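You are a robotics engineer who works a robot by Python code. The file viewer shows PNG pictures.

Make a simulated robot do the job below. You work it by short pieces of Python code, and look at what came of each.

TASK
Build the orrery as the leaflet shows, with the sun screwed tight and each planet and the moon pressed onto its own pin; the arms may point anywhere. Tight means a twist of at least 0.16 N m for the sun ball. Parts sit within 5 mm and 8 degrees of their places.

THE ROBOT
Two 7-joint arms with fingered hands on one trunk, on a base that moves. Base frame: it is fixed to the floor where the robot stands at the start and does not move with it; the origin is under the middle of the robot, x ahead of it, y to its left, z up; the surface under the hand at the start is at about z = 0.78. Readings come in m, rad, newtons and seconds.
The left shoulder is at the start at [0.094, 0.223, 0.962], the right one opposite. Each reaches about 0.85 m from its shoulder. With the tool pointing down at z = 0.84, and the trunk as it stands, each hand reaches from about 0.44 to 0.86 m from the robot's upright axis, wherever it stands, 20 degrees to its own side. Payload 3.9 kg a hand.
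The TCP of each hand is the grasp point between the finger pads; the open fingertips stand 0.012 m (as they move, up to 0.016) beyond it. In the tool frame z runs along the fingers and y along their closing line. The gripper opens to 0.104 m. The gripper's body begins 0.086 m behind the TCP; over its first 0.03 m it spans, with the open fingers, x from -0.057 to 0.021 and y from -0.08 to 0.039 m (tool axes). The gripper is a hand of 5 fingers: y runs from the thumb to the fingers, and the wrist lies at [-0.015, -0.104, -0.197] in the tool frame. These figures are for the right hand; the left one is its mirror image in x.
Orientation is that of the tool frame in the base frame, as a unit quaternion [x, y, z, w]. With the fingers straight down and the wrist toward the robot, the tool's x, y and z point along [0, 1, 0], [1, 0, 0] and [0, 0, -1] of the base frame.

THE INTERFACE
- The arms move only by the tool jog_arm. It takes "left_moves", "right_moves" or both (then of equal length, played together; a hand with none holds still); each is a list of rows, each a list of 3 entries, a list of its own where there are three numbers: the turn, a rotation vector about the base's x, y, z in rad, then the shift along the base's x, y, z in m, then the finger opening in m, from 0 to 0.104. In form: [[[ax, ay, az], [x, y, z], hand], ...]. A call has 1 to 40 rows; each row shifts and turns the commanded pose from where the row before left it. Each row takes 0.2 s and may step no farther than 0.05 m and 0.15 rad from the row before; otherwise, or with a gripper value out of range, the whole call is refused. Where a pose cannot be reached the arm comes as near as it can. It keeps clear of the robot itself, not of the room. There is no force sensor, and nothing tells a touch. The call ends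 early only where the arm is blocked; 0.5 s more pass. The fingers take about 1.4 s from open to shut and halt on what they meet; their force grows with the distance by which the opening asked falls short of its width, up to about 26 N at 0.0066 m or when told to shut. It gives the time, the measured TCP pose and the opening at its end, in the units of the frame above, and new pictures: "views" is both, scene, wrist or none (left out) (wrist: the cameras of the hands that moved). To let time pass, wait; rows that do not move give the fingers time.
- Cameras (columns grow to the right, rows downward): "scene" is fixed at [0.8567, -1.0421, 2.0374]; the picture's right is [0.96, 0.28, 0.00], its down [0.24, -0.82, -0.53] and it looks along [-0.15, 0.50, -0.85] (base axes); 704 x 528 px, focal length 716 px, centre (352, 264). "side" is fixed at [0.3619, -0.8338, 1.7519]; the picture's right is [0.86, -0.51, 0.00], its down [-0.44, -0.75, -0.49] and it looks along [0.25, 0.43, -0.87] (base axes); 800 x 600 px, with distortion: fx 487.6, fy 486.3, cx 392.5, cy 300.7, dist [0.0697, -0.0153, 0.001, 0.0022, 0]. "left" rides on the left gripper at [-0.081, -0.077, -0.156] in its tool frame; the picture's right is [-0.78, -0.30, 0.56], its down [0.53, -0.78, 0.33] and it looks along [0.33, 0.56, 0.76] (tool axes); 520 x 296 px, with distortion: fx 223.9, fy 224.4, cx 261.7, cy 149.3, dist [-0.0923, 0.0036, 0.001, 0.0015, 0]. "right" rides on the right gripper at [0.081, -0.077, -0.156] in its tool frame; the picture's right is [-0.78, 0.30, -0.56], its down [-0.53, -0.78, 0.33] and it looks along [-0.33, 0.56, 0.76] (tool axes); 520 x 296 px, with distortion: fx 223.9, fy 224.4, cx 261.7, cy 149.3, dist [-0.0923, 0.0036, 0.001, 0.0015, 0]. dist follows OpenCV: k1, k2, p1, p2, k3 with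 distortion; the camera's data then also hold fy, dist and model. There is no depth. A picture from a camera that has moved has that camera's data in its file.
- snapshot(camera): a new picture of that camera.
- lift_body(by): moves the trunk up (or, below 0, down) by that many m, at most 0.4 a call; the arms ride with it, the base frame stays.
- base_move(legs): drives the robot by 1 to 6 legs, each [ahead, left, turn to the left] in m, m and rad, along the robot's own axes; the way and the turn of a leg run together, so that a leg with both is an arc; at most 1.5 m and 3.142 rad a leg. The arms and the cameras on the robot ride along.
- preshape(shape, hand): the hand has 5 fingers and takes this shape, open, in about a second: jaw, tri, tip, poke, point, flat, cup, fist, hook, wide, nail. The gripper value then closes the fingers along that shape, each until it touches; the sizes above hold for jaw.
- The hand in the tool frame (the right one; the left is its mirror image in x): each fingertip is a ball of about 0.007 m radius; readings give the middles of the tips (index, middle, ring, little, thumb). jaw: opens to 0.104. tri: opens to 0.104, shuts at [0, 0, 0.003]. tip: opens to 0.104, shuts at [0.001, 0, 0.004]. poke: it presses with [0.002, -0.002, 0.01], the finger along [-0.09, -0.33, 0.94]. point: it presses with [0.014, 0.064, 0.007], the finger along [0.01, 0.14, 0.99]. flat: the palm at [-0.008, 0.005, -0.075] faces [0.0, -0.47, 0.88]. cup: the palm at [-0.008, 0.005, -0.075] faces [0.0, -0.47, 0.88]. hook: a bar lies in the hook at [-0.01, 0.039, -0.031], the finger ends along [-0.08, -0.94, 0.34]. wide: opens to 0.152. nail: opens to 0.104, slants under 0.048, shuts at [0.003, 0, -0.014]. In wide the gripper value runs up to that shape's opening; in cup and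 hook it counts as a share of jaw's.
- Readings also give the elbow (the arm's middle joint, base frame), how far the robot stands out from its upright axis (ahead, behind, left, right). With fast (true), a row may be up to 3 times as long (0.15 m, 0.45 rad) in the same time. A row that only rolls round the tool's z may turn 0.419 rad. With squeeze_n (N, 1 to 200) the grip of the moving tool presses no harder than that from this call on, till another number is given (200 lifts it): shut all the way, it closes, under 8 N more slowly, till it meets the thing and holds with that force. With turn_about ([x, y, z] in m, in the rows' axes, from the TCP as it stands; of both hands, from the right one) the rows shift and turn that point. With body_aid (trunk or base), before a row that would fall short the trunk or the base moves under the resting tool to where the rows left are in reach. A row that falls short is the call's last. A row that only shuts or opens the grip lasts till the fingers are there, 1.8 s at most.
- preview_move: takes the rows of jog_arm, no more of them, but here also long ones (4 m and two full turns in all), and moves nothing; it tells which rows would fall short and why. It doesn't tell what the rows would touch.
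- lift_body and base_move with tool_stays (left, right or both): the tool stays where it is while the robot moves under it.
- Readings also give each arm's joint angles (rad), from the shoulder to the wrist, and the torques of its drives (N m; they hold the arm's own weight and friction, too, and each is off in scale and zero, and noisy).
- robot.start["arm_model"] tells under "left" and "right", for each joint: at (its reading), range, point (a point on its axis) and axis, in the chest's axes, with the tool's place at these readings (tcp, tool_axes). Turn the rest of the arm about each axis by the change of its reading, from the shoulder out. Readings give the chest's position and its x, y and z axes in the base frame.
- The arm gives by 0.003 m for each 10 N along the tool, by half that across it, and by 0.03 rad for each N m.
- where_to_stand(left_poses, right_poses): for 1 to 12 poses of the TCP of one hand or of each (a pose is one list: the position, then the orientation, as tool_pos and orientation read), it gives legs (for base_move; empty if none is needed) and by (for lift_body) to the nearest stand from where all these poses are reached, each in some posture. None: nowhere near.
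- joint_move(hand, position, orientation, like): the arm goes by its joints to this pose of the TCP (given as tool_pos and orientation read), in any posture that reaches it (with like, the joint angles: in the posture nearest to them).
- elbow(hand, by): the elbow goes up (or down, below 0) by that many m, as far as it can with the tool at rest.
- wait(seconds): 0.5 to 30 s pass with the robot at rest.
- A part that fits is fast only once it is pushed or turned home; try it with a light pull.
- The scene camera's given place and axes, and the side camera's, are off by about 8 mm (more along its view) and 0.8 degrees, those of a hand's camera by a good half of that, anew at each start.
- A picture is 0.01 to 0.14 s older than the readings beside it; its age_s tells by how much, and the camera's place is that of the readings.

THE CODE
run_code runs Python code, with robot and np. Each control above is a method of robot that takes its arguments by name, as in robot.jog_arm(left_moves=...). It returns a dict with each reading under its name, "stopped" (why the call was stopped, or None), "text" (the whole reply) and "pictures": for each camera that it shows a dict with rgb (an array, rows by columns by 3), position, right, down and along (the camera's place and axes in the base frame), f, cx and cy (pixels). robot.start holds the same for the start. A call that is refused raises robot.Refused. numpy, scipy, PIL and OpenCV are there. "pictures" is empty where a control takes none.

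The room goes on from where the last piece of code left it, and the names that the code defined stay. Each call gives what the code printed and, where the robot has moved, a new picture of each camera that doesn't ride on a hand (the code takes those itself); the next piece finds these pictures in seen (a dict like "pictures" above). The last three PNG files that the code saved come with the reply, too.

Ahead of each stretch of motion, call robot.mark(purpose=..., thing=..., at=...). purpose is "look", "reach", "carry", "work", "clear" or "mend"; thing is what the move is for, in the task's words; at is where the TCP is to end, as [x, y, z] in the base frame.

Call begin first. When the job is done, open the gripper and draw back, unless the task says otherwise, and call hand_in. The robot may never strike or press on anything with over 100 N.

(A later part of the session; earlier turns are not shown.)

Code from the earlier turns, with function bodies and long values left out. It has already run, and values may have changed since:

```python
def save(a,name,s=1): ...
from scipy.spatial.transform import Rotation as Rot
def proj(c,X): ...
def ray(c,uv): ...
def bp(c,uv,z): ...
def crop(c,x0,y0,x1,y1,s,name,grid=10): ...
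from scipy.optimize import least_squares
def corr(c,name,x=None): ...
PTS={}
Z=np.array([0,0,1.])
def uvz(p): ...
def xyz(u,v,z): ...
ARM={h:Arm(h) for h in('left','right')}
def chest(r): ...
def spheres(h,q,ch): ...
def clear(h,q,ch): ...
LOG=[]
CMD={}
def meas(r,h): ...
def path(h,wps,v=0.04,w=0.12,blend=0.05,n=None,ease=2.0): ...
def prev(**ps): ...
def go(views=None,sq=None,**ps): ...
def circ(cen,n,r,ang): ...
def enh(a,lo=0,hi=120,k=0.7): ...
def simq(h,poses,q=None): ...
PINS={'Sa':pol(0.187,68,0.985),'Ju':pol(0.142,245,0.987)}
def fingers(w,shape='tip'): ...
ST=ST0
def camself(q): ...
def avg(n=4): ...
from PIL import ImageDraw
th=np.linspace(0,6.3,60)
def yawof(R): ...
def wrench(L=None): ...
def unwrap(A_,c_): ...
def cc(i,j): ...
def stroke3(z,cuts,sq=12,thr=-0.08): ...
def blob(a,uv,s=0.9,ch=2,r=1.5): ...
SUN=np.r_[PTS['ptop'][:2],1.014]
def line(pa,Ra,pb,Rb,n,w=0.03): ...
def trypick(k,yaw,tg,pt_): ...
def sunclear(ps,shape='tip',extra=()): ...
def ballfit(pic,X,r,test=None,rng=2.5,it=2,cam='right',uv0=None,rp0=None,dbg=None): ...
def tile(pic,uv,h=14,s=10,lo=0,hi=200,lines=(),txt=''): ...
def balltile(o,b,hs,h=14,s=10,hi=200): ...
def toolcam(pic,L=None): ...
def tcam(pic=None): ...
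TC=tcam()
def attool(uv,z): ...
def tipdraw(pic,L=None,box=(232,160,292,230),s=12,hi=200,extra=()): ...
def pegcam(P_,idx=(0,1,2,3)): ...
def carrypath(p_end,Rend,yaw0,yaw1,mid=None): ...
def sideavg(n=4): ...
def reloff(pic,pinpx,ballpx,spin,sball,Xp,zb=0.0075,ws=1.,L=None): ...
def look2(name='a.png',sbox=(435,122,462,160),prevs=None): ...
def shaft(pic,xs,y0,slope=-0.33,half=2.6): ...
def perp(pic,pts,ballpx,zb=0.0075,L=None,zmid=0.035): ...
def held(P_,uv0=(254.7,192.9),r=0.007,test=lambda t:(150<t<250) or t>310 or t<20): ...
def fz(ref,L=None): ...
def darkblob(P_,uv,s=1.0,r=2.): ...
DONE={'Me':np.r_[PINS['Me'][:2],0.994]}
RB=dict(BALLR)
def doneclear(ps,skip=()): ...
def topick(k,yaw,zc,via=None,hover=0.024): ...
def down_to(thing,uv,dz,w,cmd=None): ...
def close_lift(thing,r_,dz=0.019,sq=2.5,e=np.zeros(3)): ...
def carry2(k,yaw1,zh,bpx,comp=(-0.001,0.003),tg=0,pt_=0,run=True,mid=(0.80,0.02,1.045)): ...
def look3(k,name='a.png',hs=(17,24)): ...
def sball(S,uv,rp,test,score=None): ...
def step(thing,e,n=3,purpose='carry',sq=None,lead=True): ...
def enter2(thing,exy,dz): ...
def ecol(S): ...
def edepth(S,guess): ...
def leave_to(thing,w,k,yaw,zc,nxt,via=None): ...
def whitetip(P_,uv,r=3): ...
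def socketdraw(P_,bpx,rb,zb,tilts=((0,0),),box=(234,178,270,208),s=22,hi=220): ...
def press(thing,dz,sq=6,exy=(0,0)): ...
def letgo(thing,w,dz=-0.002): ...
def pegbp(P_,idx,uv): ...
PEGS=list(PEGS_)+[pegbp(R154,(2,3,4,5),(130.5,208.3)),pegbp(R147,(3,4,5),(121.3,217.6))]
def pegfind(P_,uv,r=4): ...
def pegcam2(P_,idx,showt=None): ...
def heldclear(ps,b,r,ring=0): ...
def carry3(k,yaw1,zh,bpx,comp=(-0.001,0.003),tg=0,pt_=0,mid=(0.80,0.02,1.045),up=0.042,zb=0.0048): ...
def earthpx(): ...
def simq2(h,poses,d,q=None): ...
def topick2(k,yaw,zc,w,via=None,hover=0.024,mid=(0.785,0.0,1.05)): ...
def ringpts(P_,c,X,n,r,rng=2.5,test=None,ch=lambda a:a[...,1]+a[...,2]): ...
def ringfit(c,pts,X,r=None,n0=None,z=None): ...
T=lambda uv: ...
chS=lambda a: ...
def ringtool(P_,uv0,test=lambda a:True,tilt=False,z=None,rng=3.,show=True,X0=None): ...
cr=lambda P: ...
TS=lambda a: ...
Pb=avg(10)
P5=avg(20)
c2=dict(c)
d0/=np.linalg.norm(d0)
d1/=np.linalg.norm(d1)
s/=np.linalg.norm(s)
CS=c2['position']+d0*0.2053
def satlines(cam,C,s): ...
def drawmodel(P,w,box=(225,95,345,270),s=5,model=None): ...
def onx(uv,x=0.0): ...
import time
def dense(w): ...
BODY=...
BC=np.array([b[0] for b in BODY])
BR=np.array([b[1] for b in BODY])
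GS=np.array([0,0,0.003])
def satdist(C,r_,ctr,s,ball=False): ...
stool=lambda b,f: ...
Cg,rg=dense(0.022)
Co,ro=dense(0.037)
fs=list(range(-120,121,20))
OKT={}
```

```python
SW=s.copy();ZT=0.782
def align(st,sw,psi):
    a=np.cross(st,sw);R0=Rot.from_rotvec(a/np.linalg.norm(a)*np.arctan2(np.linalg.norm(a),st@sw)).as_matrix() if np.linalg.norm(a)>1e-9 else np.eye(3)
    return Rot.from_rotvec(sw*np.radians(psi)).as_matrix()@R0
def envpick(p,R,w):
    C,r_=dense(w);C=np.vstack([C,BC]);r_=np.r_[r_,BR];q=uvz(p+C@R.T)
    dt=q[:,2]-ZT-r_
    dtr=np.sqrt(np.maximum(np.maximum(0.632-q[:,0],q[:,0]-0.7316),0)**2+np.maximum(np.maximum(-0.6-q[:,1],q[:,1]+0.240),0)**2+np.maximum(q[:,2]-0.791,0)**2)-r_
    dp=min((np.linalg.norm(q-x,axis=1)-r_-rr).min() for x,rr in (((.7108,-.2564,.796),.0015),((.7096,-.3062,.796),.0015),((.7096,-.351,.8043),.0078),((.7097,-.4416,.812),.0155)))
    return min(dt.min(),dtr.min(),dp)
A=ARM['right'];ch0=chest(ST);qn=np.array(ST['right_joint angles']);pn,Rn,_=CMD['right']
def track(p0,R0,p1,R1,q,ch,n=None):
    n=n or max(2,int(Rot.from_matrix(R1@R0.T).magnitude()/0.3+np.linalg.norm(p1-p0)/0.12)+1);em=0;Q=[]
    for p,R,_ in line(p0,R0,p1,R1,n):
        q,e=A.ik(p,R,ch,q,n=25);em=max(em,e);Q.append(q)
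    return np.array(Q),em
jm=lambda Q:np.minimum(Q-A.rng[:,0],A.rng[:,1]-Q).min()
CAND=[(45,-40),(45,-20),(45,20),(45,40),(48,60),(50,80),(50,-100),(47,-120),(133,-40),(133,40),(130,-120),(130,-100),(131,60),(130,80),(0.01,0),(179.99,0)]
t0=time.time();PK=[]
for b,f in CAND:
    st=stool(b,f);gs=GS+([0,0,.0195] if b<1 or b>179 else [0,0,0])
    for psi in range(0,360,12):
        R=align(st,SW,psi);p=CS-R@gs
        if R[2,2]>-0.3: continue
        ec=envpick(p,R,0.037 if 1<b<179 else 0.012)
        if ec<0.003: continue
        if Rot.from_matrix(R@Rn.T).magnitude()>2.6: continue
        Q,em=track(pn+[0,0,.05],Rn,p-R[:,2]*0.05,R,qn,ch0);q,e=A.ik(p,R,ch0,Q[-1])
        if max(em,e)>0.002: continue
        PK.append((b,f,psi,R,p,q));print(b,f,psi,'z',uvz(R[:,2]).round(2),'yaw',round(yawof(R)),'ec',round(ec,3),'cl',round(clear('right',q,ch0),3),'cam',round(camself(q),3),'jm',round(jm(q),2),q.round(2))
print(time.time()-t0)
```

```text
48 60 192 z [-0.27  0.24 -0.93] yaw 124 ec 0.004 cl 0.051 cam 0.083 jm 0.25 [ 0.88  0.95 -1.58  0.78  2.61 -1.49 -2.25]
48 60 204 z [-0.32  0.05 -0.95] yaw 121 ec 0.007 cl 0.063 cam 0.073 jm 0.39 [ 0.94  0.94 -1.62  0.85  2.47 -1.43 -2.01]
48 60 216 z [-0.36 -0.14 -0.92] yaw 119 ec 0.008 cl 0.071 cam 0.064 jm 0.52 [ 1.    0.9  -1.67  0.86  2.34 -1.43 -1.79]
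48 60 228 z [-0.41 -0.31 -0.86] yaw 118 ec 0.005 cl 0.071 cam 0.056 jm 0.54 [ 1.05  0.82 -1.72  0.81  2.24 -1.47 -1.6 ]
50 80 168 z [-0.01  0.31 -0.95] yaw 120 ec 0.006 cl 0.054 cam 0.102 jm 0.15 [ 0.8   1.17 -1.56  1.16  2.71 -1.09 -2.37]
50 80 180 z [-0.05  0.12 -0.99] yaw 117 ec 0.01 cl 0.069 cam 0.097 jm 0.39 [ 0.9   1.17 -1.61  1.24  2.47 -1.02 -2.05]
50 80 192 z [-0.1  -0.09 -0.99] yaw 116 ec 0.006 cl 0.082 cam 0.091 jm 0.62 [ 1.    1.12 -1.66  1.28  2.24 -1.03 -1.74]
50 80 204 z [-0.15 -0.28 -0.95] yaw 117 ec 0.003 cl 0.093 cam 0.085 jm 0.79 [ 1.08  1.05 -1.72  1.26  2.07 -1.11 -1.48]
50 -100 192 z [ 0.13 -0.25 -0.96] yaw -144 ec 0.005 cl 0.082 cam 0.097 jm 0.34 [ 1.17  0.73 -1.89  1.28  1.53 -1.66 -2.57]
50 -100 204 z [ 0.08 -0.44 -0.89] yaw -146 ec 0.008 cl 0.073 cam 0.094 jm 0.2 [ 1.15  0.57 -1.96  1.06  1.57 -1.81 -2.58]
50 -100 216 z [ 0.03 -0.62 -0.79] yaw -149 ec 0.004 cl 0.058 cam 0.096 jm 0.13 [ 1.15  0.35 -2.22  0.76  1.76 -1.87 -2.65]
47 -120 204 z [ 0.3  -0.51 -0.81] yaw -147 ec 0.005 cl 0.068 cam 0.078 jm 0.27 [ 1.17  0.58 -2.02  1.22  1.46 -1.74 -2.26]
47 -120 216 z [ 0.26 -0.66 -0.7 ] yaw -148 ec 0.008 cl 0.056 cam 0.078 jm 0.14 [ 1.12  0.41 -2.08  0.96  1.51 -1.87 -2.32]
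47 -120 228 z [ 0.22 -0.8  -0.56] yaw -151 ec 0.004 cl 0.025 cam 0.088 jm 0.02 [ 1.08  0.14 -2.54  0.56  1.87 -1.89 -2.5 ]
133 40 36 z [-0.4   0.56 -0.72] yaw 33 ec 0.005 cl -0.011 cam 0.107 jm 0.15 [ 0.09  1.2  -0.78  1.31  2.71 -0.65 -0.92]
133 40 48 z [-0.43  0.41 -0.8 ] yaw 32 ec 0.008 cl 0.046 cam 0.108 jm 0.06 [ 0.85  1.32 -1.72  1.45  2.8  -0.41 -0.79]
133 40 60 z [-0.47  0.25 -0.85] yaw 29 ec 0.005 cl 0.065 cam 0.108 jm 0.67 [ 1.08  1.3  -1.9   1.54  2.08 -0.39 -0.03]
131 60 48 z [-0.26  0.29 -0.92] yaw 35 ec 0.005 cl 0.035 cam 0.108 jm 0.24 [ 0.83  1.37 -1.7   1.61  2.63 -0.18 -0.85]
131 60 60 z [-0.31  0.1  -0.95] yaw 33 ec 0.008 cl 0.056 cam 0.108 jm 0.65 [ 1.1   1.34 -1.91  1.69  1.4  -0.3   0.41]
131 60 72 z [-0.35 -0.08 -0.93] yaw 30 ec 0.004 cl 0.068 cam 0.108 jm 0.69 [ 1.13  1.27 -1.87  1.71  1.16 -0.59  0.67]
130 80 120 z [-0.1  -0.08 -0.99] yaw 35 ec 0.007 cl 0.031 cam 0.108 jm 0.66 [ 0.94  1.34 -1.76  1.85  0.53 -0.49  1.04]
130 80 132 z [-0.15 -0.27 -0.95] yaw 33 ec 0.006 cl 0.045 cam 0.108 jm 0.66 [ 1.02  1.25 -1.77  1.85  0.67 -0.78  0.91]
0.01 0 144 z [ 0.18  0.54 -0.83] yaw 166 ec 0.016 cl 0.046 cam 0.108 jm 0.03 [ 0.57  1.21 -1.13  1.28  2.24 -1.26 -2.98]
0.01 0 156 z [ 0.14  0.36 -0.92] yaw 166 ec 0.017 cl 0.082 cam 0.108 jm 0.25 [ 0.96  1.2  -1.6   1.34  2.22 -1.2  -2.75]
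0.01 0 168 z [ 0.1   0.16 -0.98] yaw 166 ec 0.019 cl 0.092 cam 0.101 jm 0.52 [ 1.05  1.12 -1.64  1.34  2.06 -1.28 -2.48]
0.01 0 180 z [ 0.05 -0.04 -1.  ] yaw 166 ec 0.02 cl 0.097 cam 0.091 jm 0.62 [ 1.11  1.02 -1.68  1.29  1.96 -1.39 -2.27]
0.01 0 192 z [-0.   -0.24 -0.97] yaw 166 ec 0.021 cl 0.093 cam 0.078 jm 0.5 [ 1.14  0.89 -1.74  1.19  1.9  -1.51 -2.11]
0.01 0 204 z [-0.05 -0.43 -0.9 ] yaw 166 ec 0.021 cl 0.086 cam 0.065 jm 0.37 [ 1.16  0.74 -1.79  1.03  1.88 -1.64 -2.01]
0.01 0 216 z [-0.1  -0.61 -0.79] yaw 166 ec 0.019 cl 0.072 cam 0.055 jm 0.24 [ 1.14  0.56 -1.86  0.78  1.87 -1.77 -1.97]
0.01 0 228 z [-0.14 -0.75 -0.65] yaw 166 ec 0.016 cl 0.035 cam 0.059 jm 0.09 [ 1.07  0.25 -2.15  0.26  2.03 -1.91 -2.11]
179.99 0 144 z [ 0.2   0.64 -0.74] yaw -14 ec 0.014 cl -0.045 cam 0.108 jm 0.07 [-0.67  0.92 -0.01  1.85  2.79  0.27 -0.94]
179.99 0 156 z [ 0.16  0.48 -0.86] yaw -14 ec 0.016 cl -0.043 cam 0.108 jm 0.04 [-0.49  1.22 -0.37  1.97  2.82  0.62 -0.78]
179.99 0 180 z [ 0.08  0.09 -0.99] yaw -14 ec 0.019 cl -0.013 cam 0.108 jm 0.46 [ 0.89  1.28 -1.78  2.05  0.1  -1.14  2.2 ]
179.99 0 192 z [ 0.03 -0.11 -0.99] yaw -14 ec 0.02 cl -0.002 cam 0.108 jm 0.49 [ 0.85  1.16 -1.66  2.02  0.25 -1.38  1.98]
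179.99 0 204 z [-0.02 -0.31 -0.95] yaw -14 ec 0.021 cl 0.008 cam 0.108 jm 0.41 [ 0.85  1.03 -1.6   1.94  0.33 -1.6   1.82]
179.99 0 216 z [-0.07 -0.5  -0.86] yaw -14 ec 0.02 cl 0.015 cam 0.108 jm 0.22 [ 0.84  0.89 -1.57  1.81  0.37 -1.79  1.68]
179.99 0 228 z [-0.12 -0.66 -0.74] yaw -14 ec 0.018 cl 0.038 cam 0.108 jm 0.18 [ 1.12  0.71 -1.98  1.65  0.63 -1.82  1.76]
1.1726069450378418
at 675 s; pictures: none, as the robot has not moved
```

```python
def orrclear(p,R,w,q,ch,skip=()):
    C,r_=dense(w);C=p+np.vstack([C,BC])@R.T;r_=np.r_[r_,BR];nf=len(r_)-len(BR)
    C2,r2=spheres('right',q,ch);C=np.vstack([C,C2]);r_=np.r_[r_,r2];o={}
    for k,t in PINS.items(): o['p'+k]=(np.sqrt(((C[:,:2]-t[:2])**2).sum(1)+np.maximum(C[:,2]-0.987,0)**2)-r_-.0015).min()
    for k,X in DONE.items(): o[k]=(np.linalg.norm(C-X,axis=1)-r_-RB['b'+k]).min()
    o['sun']=(np.sqrt(((C[:,:2]-SUN[:2])**2).sum(1)+np.maximum(C[:,2]-SUN[2],0)**2)-r_-.021).min()
    o['table']=(C[:,2]-r_).min()-0.80
    k=min((k for k in o if k not in skip),key=o.get);return o[k],k
CM=np.r_[PINS['Sa'][:2],0.9867+0.013];rs=np.random.default_rng(0);t0=time.time()
seeds=[np.array(x) for x in ([1.47,0.04,-1.65,0.79,1.33,-0.82,0.4],[1.2,0.0,-1.0,0.8,0.0,0.3,0.0],[1.2,0.0,-1.0,0.8,-1.0,-0.5,1.5],[1.3,0.0,-1.6,0.8,2.0,-1.0,-1.5],[1.3,0.0,-1.6,0.8,0.3,-1.0,1.5])]
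for b,f in ((48,60),(50,80),(50,-100),(47,-120),(133,40),(131,60),(130,80),(0.01,0),(179.99,0)):
    st=stool(b,f);gs=GS+([0,0,.0195] if b<1 or b>179 else [0,0,0]);print('---',b,f)
    for psi in range(0,360,15):
        R=align(st,-Z,psi);p=CM-R@gs;best=None
        wr=p+R@np.array([-.015,-.104,-.197])
        for dv in (0,0.06,0.12,0.2):
            ch=(ch0[0]+xyz(0,dv,0),ch0[1])
            if np.linalg.norm(wr-xyz(0.3647,-0.2692+dv,1.2736))>0.615: continue
            for sd in seeds:
                q,e=A.ik(p,R,ch,sd,n=40)
                if e>0.001: continue
                oc=orrclear(p,R,0.037,q,ch,skip=('pSa',));cl=clear('right',q,ch);sc_=min(oc[0],cl,jm(q)*0.1)
                if best is None or sc_>best[0]+.003: best=(sc_,dv,oc,cl,q)
            if best and best[0]>0.02: break
        if best and best[0]>0.0: print(psi,'z',uvz(R[:,2]).round(2),'wr',uvz(wr).round(2),'dv',best[1],'oc',round(best[2][0],3),best[2][1],'cl',round(best[3],3),'cam',round(camself(best[4]),3),best[4].round(2))
print(time.time()-t0)
```

```text
--- 48 60
15 z [ 0.58  0.72 -0.37] wr [0.76 0.21 1.15] dv 0.06 oc 0.005 pMa cl 0.127 cam 0.108 [ 1.38  0.11 -1.64  0.88  1.78 -0.62 -2.43]
45 z [ 0.87  0.33 -0.37] wr [0.69 0.25 1.15] dv 0.06 oc 0.009 sun cl 0.163 cam 0.108 [ 1.54 -0.04 -1.99  0.96  1.15 -0.57 -1.12]
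60 z [ 0.92  0.1  -0.37] wr [0.66 0.29 1.15] dv 0.06 oc 0.045 pMa cl 0.147 cam 0.105 [ 1.4  -0.14 -1.73  0.83  0.84 -0.85 -0.94]
75 z [ 0.92 -0.14 -0.37] wr [0.65 0.33 1.15] dv 0.12 oc 0.054 pMa cl 0.137 cam 0.108 [ 1.6  -0.11 -2.08  1.03  0.98 -0.94 -0.45]
90 z [ 0.85 -0.38 -0.37] wr [0.64 0.37 1.15] dv 0.2 oc 0.06 pMa cl 0.134 cam 0.108 [ 1.59  0.03 -2.02  1.24  0.88 -1.21 -0.22]
105 z [ 0.72 -0.58 -0.37] wr [0.65 0.41 1.15] dv 0.2 oc 0.066 pMa cl 0.13 cam 0.107 [ 1.51 -0.1  -1.93  0.98  0.91 -1.37 -0.19]
330 z [-0.1   0.92 -0.37] wr [0.89 0.22 1.15] dv 0.2 oc 0.005 Mo cl 0.201 cam 0.108 [ 1.58  0.23 -2.28  0.66 -0.12  1.25 -0.71]
345 z [ 0.14  0.92 -0.37] wr [0.85 0.2  1.15] dv 0.12 oc 0.003 pMa cl 0.186 cam 0.108 [ 1.62  0.05 -2.5   0.65  0.19  0.98 -0.54]
--- 50 80
45 z [ 0.96  0.26 -0.13] wr [0.65 0.25 1.1 ] dv 0.06 oc 0.015 sun cl 0.144 cam 0.108 [ 1.58 -0.12 -2.25  1.06  0.49 -0.62 -0.23]
60 z [ 0.99  0.01 -0.13] wr [0.62 0.3  1.1 ] dv 0.12 oc 0.036 pMa cl 0.1 cam 0.106 [ 1.27  0.05 -1.68  1.21  0.23 -1.09 -0.54]
75 z [ 0.96 -0.25 -0.13] wr [0.61 0.35 1.1 ] dv 0.12 oc 0.044 pMa cl 0.087 cam 0.108 [ 1.44 -0.18 -2.01  0.96  0.55 -1.17 -0.26]
90 z [ 0.86 -0.49 -0.13] wr [0.61 0.4  1.1 ] dv 0.2 oc 0.055 pMa cl 0.087 cam 0.108 [ 1.44 -0.08 -1.98  1.12  0.57 -1.45 -0.12]
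105 z [ 0.71 -0.7  -0.13] wr [0.63 0.45 1.1 ] dv 0.2 oc 0.063 pMa cl 0.1 cam 0.108 [ 1.43 -0.29 -2.09  0.72  0.81 -1.47 -0.1 ]
--- 50 -100
150 z [0.98 0.17 0.13] wr [0.59 0.42 1.03] dv 0.2 oc 0.006 pMa cl 0.067 cam 0.052 [ 1.26 -0.23 -2.02  0.84  0.45 -1.75 -1.9 ]
--- 47 -120
135 z [0.89 0.29 0.37] wr [0.58 0.38 0.99] dv 0.2 oc 0.007 pMa cl 0.062 cam 0.051 [ 1.39 -0.29 -2.51  0.98  0.65 -1.62 -1.43]
--- 133 40
0 z [ 0.68 -0.48 -0.56] wr [0.6  0.43 1.05] dv 0.2 oc 0.059 pMa cl 0.071 cam 0.108 [ 1.09 -0.2  -1.56  0.82 -0.32 -1.8   1.34]
300 z [ 0.75  0.34 -0.56] wr [0.65 0.21 1.05] dv 0 oc 0.007 pMa cl 0.078 cam 0.108 [ 1.2  -0.17 -1.75  0.71 -0.53 -0.71  1.58]
315 z [ 0.82  0.14 -0.56] wr [0.62 0.26 1.05] dv 0.06 oc 0.013 pMa cl 0.099 cam 0.108 [ 1.3  -0.12 -1.97  0.95 -0.2  -1.14  1.56]
330 z [ 0.82 -0.08 -0.56] wr [0.6  0.31 1.05] dv 0.12 oc 0.028 pMa cl 0.072 cam 0.108 [ 1.35 -0.13 -2.07  1.06  0.02 -1.46  1.59]
345 z [ 0.78 -0.29 -0.56] wr [0.59 0.37 1.05] dv 0.2 oc 0.044 pMa cl 0.059 cam 0.108 [ 0.75 -0.06 -1.07  1.19 -0.91 -1.49  1.01]
--- 131 60
0 z [ 0.84 -0.39 -0.38] wr [0.58 0.38 1.02] dv 0.2 oc 0.042 pMa cl 0.057 cam 0.108 [ 0.77 -0.08 -1.16  1.08 -1.   -1.5   0.91]
15 z [ 0.71 -0.6  -0.38] wr [0.6  0.44 1.02] dv 0.2 oc 0.056 pMa cl 0.061 cam 0.108 [ 1.23 -0.34 -2.13  0.62  0.18 -1.78  1.36]
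315 z [ 0.87  0.32 -0.38] wr [0.64 0.22 1.02] dv 0 oc 0.004 pMa cl 0.078 cam 0.108 [ 1.17 -0.24 -1.87  0.59 -0.72 -0.79  1.61]
330 z [ 0.92  0.08 -0.38] wr [0.61 0.26 1.02] dv 0.06 oc 0.01 pMa cl 0.087 cam 0.108 [ 1.27 -0.19 -2.09  0.85 -0.29 -1.19  1.48]
345 z [ 0.91 -0.16 -0.38] wr [0.59 0.32 1.02] dv 0.12 oc 0.025 pMa cl 0.063 cam 0.108 [ 1.26 -0.17 -2.06  0.94 -0.17 -1.48  1.39]
--- 130 80
0 z [ 0.93 -0.35 -0.13] wr [0.59 0.35 0.97] dv 0.2 oc 0.033 pMa cl 0.072 cam 0.108 [ 1.06 -0.01 -1.83  1.05 -0.62 -1.69  1.1 ]
15 z [ 0.81 -0.57 -0.13] wr [0.59 0.41 0.97] dv 0.2 oc 0.05 pMa cl 0.048 cam 0.108 [ 0.83 -0.27 -1.21  0.62 -1.15 -1.58  0.96]
330 z [ 0.98  0.17 -0.13] wr [0.62 0.24 0.97] dv 0.06 oc 0.005 pMa cl 0.09 cam 0.108 [ 1.13 -0.17 -2.    0.73 -0.74 -1.16  1.48]
345 z [ 0.99 -0.09 -0.13] wr [0.6  0.3  0.97] dv 0.12 oc 0.017 pMa cl 0.081 cam 0.108 [ 1.21 -0.17 -2.17  0.88 -0.38 -1.48  1.37]
--- 0.01 0
90 z [ 0.94  0.34 -0.  ] wr [0.6  0.31 1.1 ] dv 0.06 oc 0.012 pMa cl 0.073 cam 0.088 [ 1.32 -0.22 -1.8   0.86  0.51 -1.16 -1.51]
105 z [ 1.    0.09 -0.  ] wr [0.59 0.36 1.1 ] dv 0.2 oc 0.033 pMa cl 0.066 cam 0.077 [ 1.51  0.   -2.06  1.36  0.71 -1.42 -1.06]
120 z [ 0.98 -0.17 -0.  ] wr [0.6  0.42 1.1 ] dv 0.2 oc 0.052 pMa cl 0.069 cam 0.063 [ 1.38 -0.13 -1.89  1.04  0.68 -1.59 -1.11]
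--- 179.99 0
285 z [ 1.    0.09 -0.  ] wr [0.59 0.33 0.9 ] dv 0.2 oc 0.011 pMa cl 0.088 cam 0.108 [ 0.43 -0.27 -0.48  0.8   0.73  1.28 -0.96]
5.3494861125946045
at 675 s; pictures: none, as the robot has not moved
```

```python
st=stool(48,62);Rg=align(st,SW,207);pgS=CS-Rg@GS;ph=pgS-Rg[:,2]*0.043
p0,R0,w0=CMD['right']
ps=path('right',[(p0+[0,0,.012],None,0.054),(p0+[0,0,.033]+xyz(.004,0,0),None,0.052),(ph,Rg,0.042)],v=0.013,w=0.09,blend=0.012)
for p_,R_,w_ in ps:
    C,r_=dense(w_);print(uvz(p_).round(4),(satdist(p_+C@R_.T,r_,CS,SW,True)*1000).round(1),round(envpick(p_,R_,w_),3))
Q,cl=simq('right',ps);print(cl.min(),Q[-1].round(2),camself(Q[-1]));prev(right=ps)
```

```text
[ 0.7092 -0.2558  0.8278] [ 6.2 27.2 15.3] 0.026
[ 0.7103 -0.2558  0.8389] [13.9 34.7 22.9] 0.037
[ 0.7131 -0.2558  0.8492] [21.9 43.  30.8] 0.048
[ 0.7195 -0.2554  0.8526] [24.3 45.2 32.8] 0.051
[ 0.7287 -0.2549  0.8512] [24.1 42.4 31.2] 0.05
[ 0.7376 -0.2543  0.8491] [25.1 41.1 30.1] 0.049
[ 0.7465 -0.2537  0.847 ] [23.6 40.6 30.3] 0.05
[ 0.7509 -0.2535  0.846 ] [22.3 40.9 30.8] 0.05
0.08247476150497636 [ 1.05  1.   -1.63  0.97  2.39 -1.43 -1.84] 0.06579718408606901
every row is in reach
right fingertips at the last pose, as now bent (base frame): [[0.614, -0.46, 0.846], [0.644, -0.499, 0.886], [0.662, -0.5, 0.89], [0.675, -0.499, 0.892], [0.625, -0.526, 0.838]]
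at 675 s; pictures: scene, side
```

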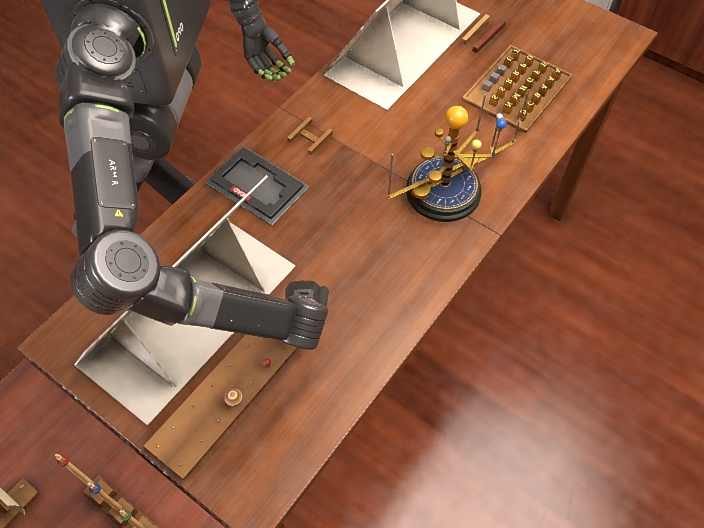

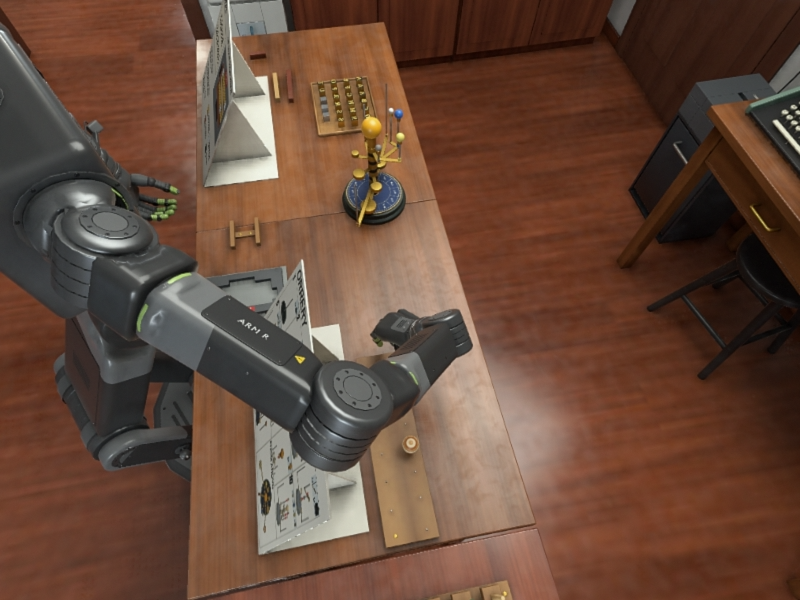

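```python
for b,f in ((48,62),(49,68),(49,72),(50,76)):
    st=stool(b,f);g_=satdist(Cg,rg,GS,st);a_=min(satdist(Co,ro,GS+[0,0,dz],st).min() for dz in np.linspace(0,.045,16))
    print(b,f,(g_*1000).round(1),round(a_*1000,1))
    for psi in (180,186,192,198,204):
        R=align(st,SW,psi);p=CS-R@GS;Q,em=track(pn+[0,0,.03],Rn,p-R[:,2]*0.043,R,qn,ch0);q,e=A.ik(p,R,ch0,Q[-1])
        print('   ',psi,'z',uvz(R[:,2]).round(2),'y',uvz(R[:,1]).round(2),'ec',round(envpick(p,R,0.037),4),'cl',round(clear('right',q,ch0),3),'cam',round(camself(q),3),round(camself(Q[-1]),3),'jm',round(jm(q),2))
```

```text
48 62 [4.  2.7] 5.9
    180 z [-0.21  0.4  -0.89] y [-0.54  0.71  0.44] ec 0.0015 cl 0.039 cam 0.091 0.087 jm 0.13
    186 z [-0.23  0.3  -0.92] y [-0.53  0.76  0.38] ec 0.003 cl 0.048 cam 0.087 0.083 jm 0.2
    192 z [-0.25  0.21 -0.94] y [-0.52  0.8   0.32] ec 0.0047 cl 0.055 cam 0.083 0.078 jm 0.27
    198 z [-0.28  0.12 -0.95] y [-0.5   0.83  0.25] ec 0.0065 cl 0.061 cam 0.079 0.073 jm 0.35
    204 z [-0.3   0.02 -0.95] y [-0.49  0.85  0.17] ec 0.0084 cl 0.067 cam 0.074 0.068 jm 0.42
49 68 [3.8 3. ] 5.4
    180 z [-0.16  0.32 -0.93] y [-0.51  0.78  0.36] ec 0.0037 cl 0.053 cam 0.092 0.089 jm 0.17
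    186 z [-0.18  0.23 -0.96] y [-0.5   0.82  0.29] ec 0.0054 cl 0.06 cam 0.089 0.085 jm 0.26
    192 z [-0.2   0.13 -0.97] y [-0.48  0.85  0.22] ec 0.0073 cl 0.067 cam 0.085 0.08 jm 0.34
    198 z [-0.23  0.03 -0.97] y [-0.47  0.87  0.14] ec 0.0092 cl 0.072 cam 0.082 0.076 jm 0.43
    204 z [-0.25 -0.06 -0.97] y [-0.47  0.88  0.06] ec 0.0081 cl 0.077 cam 0.078 0.072 jm 0.51
49 72 [3.8 3. ] 4.5
    180 z [-0.12  0.26 -0.96] y [-0.49  0.82  0.28] ec 0.0055 cl 0.06 cam 0.094 0.09 jm 0.23
    186 z [-0.14  0.16 -0.98] y [-0.48  0.85  0.21] ec 0.0074 cl 0.067 cam 0.091 0.086 jm 0.33
    192 z [-0.17  0.06 -0.98] y [-0.47  0.87  0.14] ec 0.0093 cl 0.073 cam 0.087 0.082 jm 0.42
    198 z [-0.19 -0.04 -0.98] y [-0.47  0.88  0.06] ec 0.008 cl 0.079 cam 0.084 0.079 jm 0.51
    204 z [-0.22 -0.14 -0.97] y [-0.46  0.89 -0.02] ec 0.0064 cl 0.083 cam 0.08 0.075 jm 0.6
50 76 [3.6 3.2] 3.8
    180 z [-0.09  0.19 -0.98] y [-0.47  0.86  0.21] ec 0.0074 cl 0.064 cam 0.095 0.092 jm 0.29
    186 z [-0.11  0.09 -0.99] y [-0.46  0.88  0.13] ec 0.0093 cl 0.071 cam 0.092 0.088 jm 0.4
    192 z [-0.13 -0.01 -0.99] y [-0.45  0.89  0.06] ec 0.0081 cl 0.078 cam 0.089 0.085 jm 0.51
    198 z [-0.16 -0.11 -0.98] y [-0.45  0.9  -0.02] ec 0.0065 cl 0.084 cam 0.086 0.082 jm 0.6
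    204 z [-0.18 -0.2  -0.96] y [-0.44  0.89 -0.1 ] ec 0.0049 cl 0.089 cam 0.083 0.079 jm 0.69
at 675 s; pictures: none, as the robot has not moved
```

```python
st=stool(49,71);Rg=align(st,SW,190);pgS=CS-Rg@GS;ph=pgS-Rg[:,2]*0.040
p0,R0,w0=CMD['right']
ps=path('right',[(p0+[0,0,.012],None,0.054),(p0+[0,0,.029]+xyz(.004,0,0),None,0.052),(ph,Rg,0.042)],v=0.013,w=0.09,blend=0.012)
print([ (satdist(p_+dense(w_)[0]@R_.T,dense(w_)[1],CS,SW,True).min()*1000).round(1) for p_,R_,w_ in ps])
robot.mark(purpose='mend',thing='Saturn',at=ph.tolist())
r=go(right=ps,sq=2.5);P6=avg(16);L6=LOG[-1];c6=corr(P6,'right');o6=pegcam2(P6,[0,1,2]);print(o6)
c6b=dict(c6);c6b['position']=c6['position']+xyz(0.0015,-0.0005,0.0012)
save(tipdraw(P6,L6,box=(195,160,285,235),s=11,hi=230,extra=satlines(c6b,CS,SW)),'a.png');save(P6['rgb'],'b.png',2)
```

```text
[6.0, 13.4, 20.0, 21.4, 21.9, 22.8, 20.3]
right meas-cmd uvz [ 0.1322  2.5013 -0.7912] mm [-0.0038  0.0044 -0.0066]
clock 676.8 stopped None
right uvz [ 0.744  -0.257   0.8436] w 0.0411 q [ 0.97  1.15 -1.57  1.17  2.45 -1.24 -1.96] el [ 0.615  -0.4666  1.1884] clr 0.086
["right joints allow a turn about the tool's z of: [1.047, -1.571]"]
(array([ 0.7407, -0.3783,  0.9876]), array([ 0.8, -0.4,  3.1]), array([-0.1,  0.2,  0.4, -0.1, -0.1, -0. ]))
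at 677 s; pictures: scene, side, a.png, b.png
```

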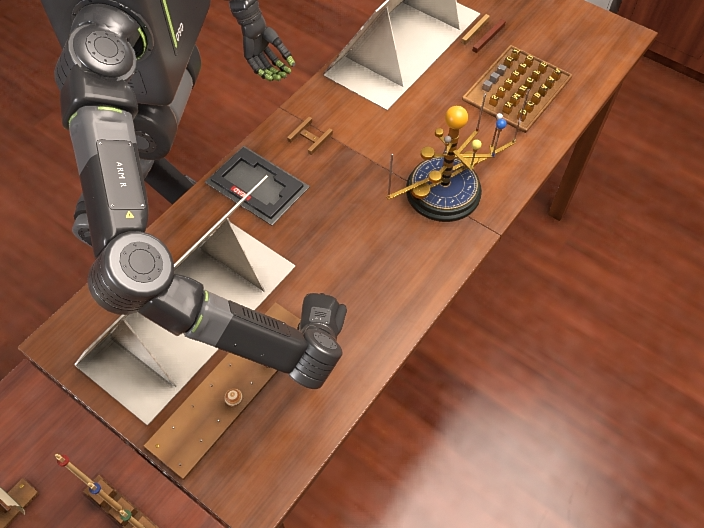

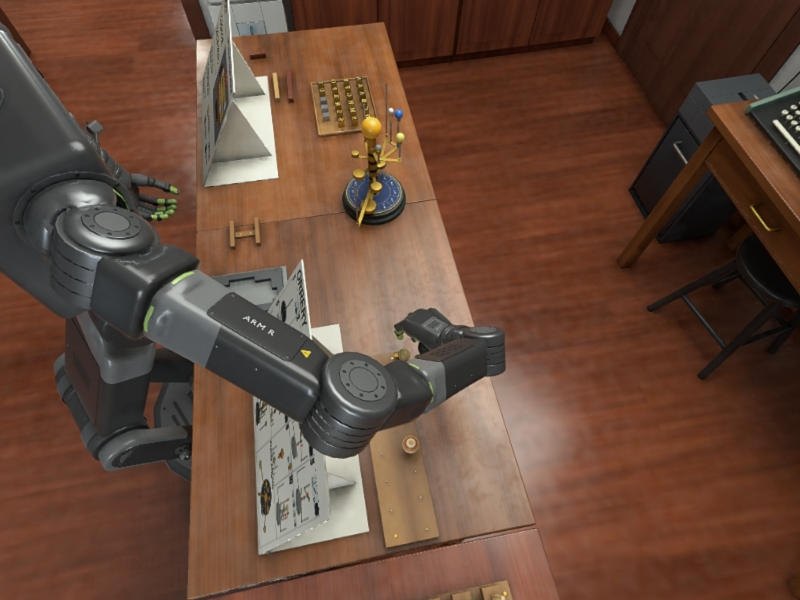

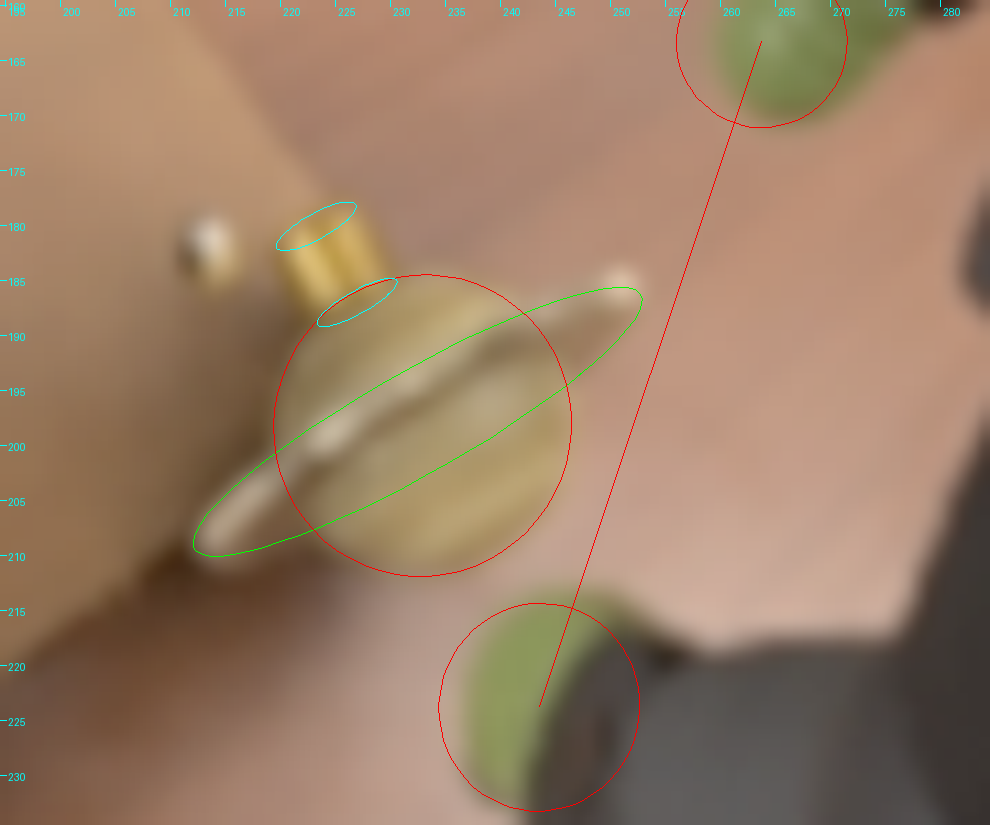

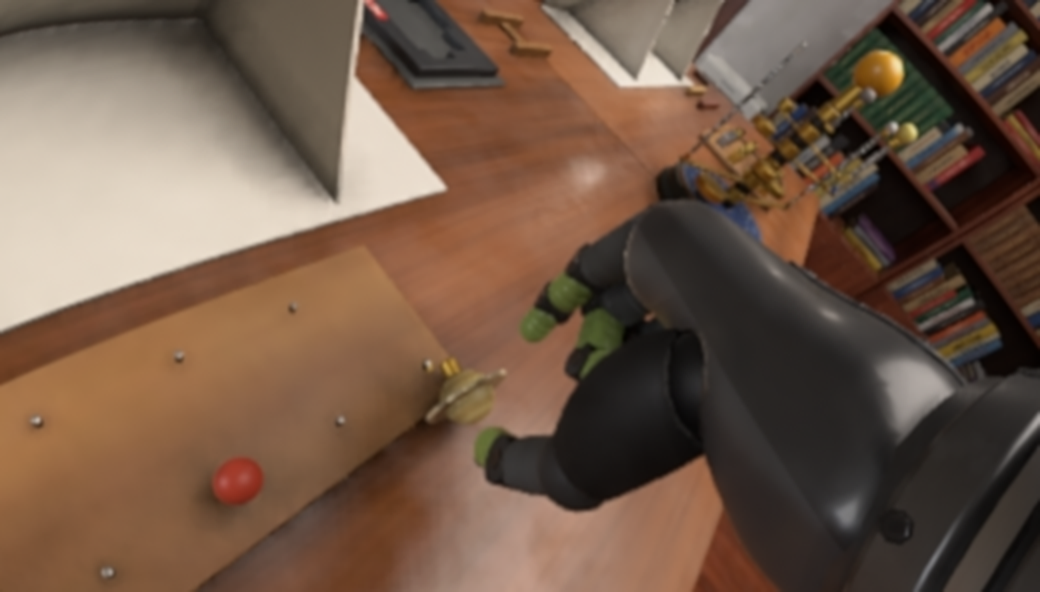

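```python
o=ballfit(P6,CS,0.013,test=lambda t:(0<=t<110) or (190<t<225) or (262<t<300),uv0=(233,198),rng=2.0);print(o['uv'],o['n'],0.013/np.sin(o['al']),np.linalg.norm(CS-c6b['position']),proj(c6b,CS))
# frames tied together by Saturn's own peg and the other pegs
def camfix(P,c):
    XS=[PEGS[0],PEGS[1],PEGS[2],np.r_[PTS['bMe'][:2],0.797],np.r_[PTS['bVe'][:2],0.797],xyz(0.7096,-0.2555,0.797)]
    uvs=[pegfind(P,proj(c,x)[0]+[-.7,-1.5],r=3) for x in XS]
    def mk(x):
        c_=dict(c);c_['position']=c['position']+x[:3];Rr=Rot.from_rotvec(x[3:]).as_matrix()
        for k in ('right','down','along'): c_[k]=Rr@c[k]
        return c_
    f=lambda x:np.r_[np.concatenate([proj(mk(x),X_)[0]-uv for X_,uv in zip(XS,uvs)])/0.4,x[:3]/0.002,x[3:]/0.006]
    s_=least_squares(f,np.zeros(6),x_scale=1e-3,loss='soft_l1');print(uvz(s_.x[:3])*1000,s_.x[3:],(s_.fun[:12]*.4).round(1));return mk(s_.x)
ca=camfix(P5,corr(P5,'right'));cb=camfix(P6,c6)
f=lambda X:np.r_[proj(ca,X)[0]-[258.9,220.8],proj(cb,X)[0]-o['uv']]
s_=least_squares(f,CS,x_scale=1e-3);print(uvz(s_.x),s_.fun.round(2))
for zz in (0.802,0.803,0.804,0.805):
    X=bp(cb,o['uv'],zz);print(zz,uvz(X).round(4),f(X).round(2),np.linalg.norm(X-cb['position']).round(4))
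Sd=sideavg(16);save(np.array(crop(enh(Sd,0,220),384,322,424,372,16,None,grid=5)),'a.png')
```

```text
[233.33   198.0306] 24 0.22331317499274794 0.221281531498939 [[232.9906 198.0703]]
[ 0.2347 -0.6658  2.7401] [-0.0002 -0.0029  0.0017] [ 0.2  0.7  0.4  0.5 -0.4  0.6  0.2 -0.8 -0.7 -0.8  0.1 -0.4]
[-0.5627 -0.3522  2.4114] [-0.0001 -0.003   0.0004] [ 0.3  0.4  0.6  0.3 -0.4  0.6  0.2 -0.6 -0.6 -0.4 -0.1 -0.3]
[ 0.7352 -0.2559  0.8061] [ 0.09 -0.02 -0.09  0.05]
0.802 [ 0.7352 -0.253   0.802 ] [-0.07 -1.16  0.   -0.  ] 0.2234
0.803 [ 0.7352 -0.2537  0.803 ] [-0.01 -0.89  0.   -0.  ] 0.2222
0.804 [ 0.7352 -0.2543  0.804 ] [ 0.06 -0.63  0.   -0.  ] 0.221
0.805 [ 0.7352 -0.255   0.805 ] [ 0.13 -0.36  0.   -0.  ] 0.2198
at 677 s; pictures: a.png
```

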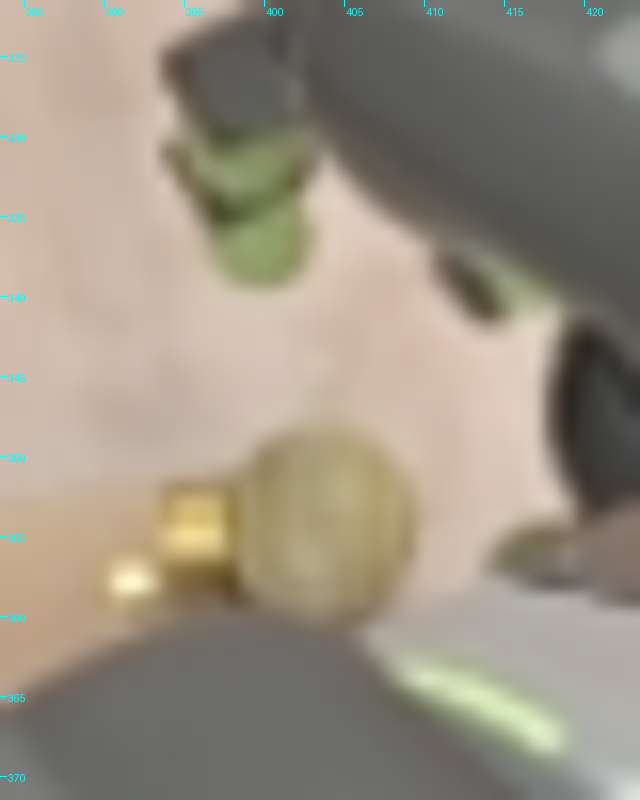

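```python
GS=np.array([0.0003,-0.0005,0.003])
def rayT(uv):
    d=np.array(ray(TC,np.array(uv,float))).ravel();return d/np.linalg.norm(d)
b=TC['position']+0.2205*rayT(o['uv']);p0,Rc,w0=CMD['right'];pm,Rm=meas(ST,'right');et=b-GS;print(b*1000,et*1000,'s in tool',SW@Rm,proj(TC,GS))
ps=[(p0+Rc@(et*[kx,kx,kz]),Rc,w) for kx,kz,w in ((.6,.18,.041),(1,.45,.039),(1,.72,.039),(1,.9,.039),(1,1,.039))]
sT=SW@Rm
for p_,R_,w_ in ps:
    C,r_=dense(w_);print((satdist(C+(p_-p0)@Rc,r_,b,sT,True)*1000).round(1),round(envpick(p_+(pm-p0),R_,w_),4))
robot.mark(purpose='mend',thing='Saturn',at=ps[-1][0].tolist())
r=go(right=ps,sq=2.5);P7=avg(16);L7=LOG[-1];print(ST['right_fingertips'][0],ST['right_fingertips'][4])
save(tipdraw(P7,L7,box=(218,150,298,232),s=11,hi=230,extra=satlines(TC,GS,sT)),'a.png')
```

```text
[ 1.4116 -0.4153 40.4669] [ 1.1116  0.0847 37.4669] s in tool [0.7174 0.6508 0.2485] [[255.0276 191.0337]]
[13.8 29.5 20.4] 0.0372
[ 8.5 20.8 12.7] 0.0277
[ 8.1 14.2  7.5] 0.0191
[ 7.5 11.1  5.8] 0.0135
[ 4.8 10.1  5.5] 0.0098
right meas-cmd uvz [ 1.8856  1.5539 -1.3192] mm [-0.0057  0.0034 -0.0066]
clock 678.2 stopped None
right uvz [ 0.7384 -0.2543  0.8065] w 0.0387 q [ 0.92  1.08 -1.6   1.09  2.48 -1.2  -2.03] el [ 0.6173 -0.4527  1.1691] clr 0.071
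["right joints allow a turn about the tool's z of: [1.047, -1.396]"]
[0.0002, 0.0268, 0.0043] [-0.0007, -0.0276, 0.0031]
at 678 s; pictures: scene, side, a.png
```

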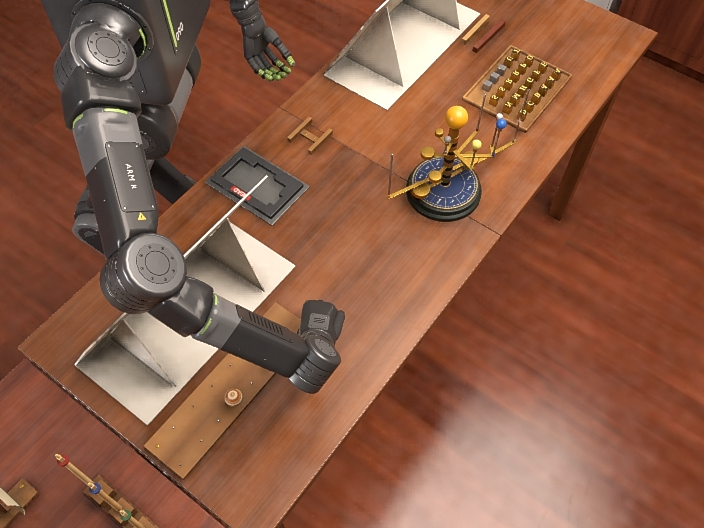

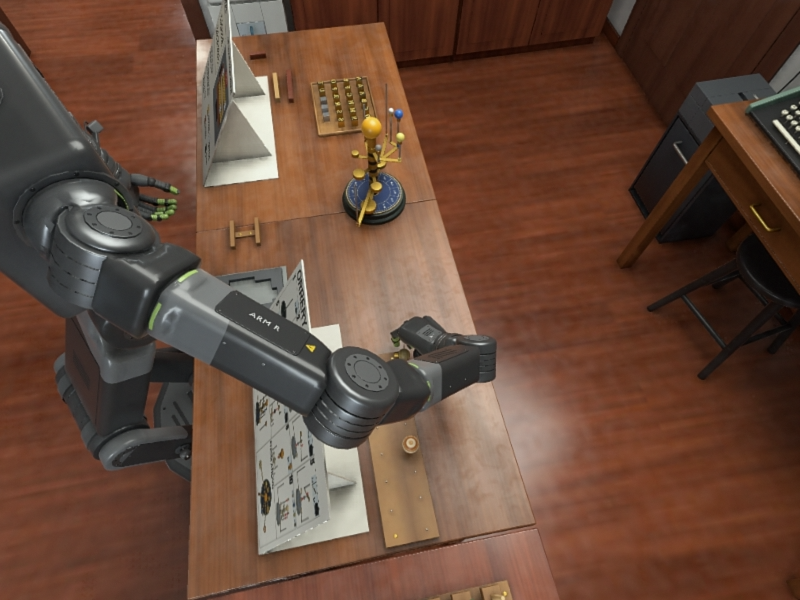

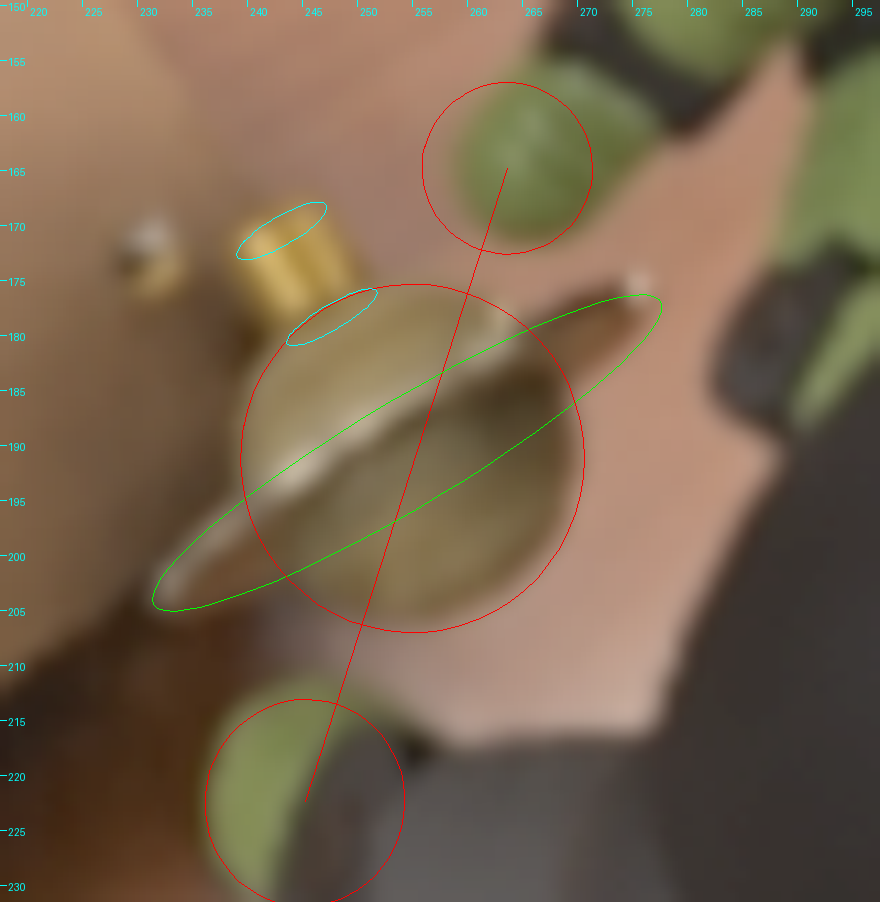

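```python
TB=lambda t:(0<=t<125) or (185<t<215) or (262<t<290)
o7=ballfit(P7,meas(ST,'right')[0],0.0127,test=TB,uv0=(254.3,190.3),rng=2.0);print(o7['uv'],o7['n'],o7['al'],o['al'],'ratio',o7['al']/o['al'])
cc=camfix(P7,corr(P7,'right'))
f=lambda X:np.r_[proj(ca,X)[0]-[258.9,220.8],proj(cb,X)[0]-o['uv'],proj(cc,X)[0]-o7['uv']]
s_=least_squares(f,CS,x_scale=1e-3);print(uvz(s_.x),s_.fun.round(2))
for zz in (0.803,0.804,0.805,0.806):
    X=bp(cc,o7['uv'],zz);d=np.linalg.norm(X-cc['position']);print(zz,f(X).round(2),((TC['position']+d*rayT(o7['uv']))*1000).round(1))
print(fz(L6))
```

```text
[254.472  190.5762] 27 0.06744592534364101 0.058247140253491037 ratio 1.157926810657432
[-0.7342 -1.1098  0.6401] [ 0.0002 -0.0057 -0.0011] [ 0.3  0.2  0.2  0.1 -0.   0.5 -0.  -0.7 -0.7 -0.2  0.  -0.2]
[ 0.7353 -0.2555  0.8053] [-0.06 -0.11 -0.16  0.18  0.21 -0.07]
0.803 [-0.11 -0.74 -0.07  0.15  0.   -0.  ] [0.  0.5 4.9]
0.804 [-0.18 -0.44 -0.2   0.19  0.   -0.  ] [ 0.5 -0.   3.8]
0.805 [-0.26 -0.14 -0.32  0.23  0.   -0.  ] [ 1.1 -0.5  2.7]
0.806 [-0.33  0.16 -0.45  0.28  0.   -0.  ] [ 1.6 -1.1  1.7]
[-0.2 -0.2  0.7]
at 678 s; pictures: none, as the robot has not moved
```

```python
p0,Rc,w=CMD['right'];robot.mark(purpose='mend',thing='Saturn',at=p0.tolist())
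r=go(right=[(p0,Rc,0.0)],sq=2.5);P8=avg(12);L8=LOG[-1];print(ST['right_fingertips'][0],ST['right_fingertips'][4],fz([L6,L7]))
save(tipdraw(P8,L8,box=(218,150,298,232),s=11,hi=230,extra=satlines(TC,GS,sT)),'a.png')
```

```text
right meas-cmd uvz [ 2.0226  1.1781 -1.3192] mm [-0.0031  0.0024 -0.0069]
clock 679.5 stopped None
right uvz [ 0.7386 -0.2546  0.8065] w 0.0186 q [ 0.92  1.08 -1.6   1.09  2.48 -1.2  -2.03] el [ 0.6173 -0.4527  1.1691] clr 0.071
["right joints allow a turn about the tool's z of: [1.047, -1.396]"]
[0.0008, 0.0155, 0.0039] [-0.0004, -0.0201, 0.0025] [ 0.3 -0.3  0.1]
at 680 s; pictures: scene, side, a.png
```

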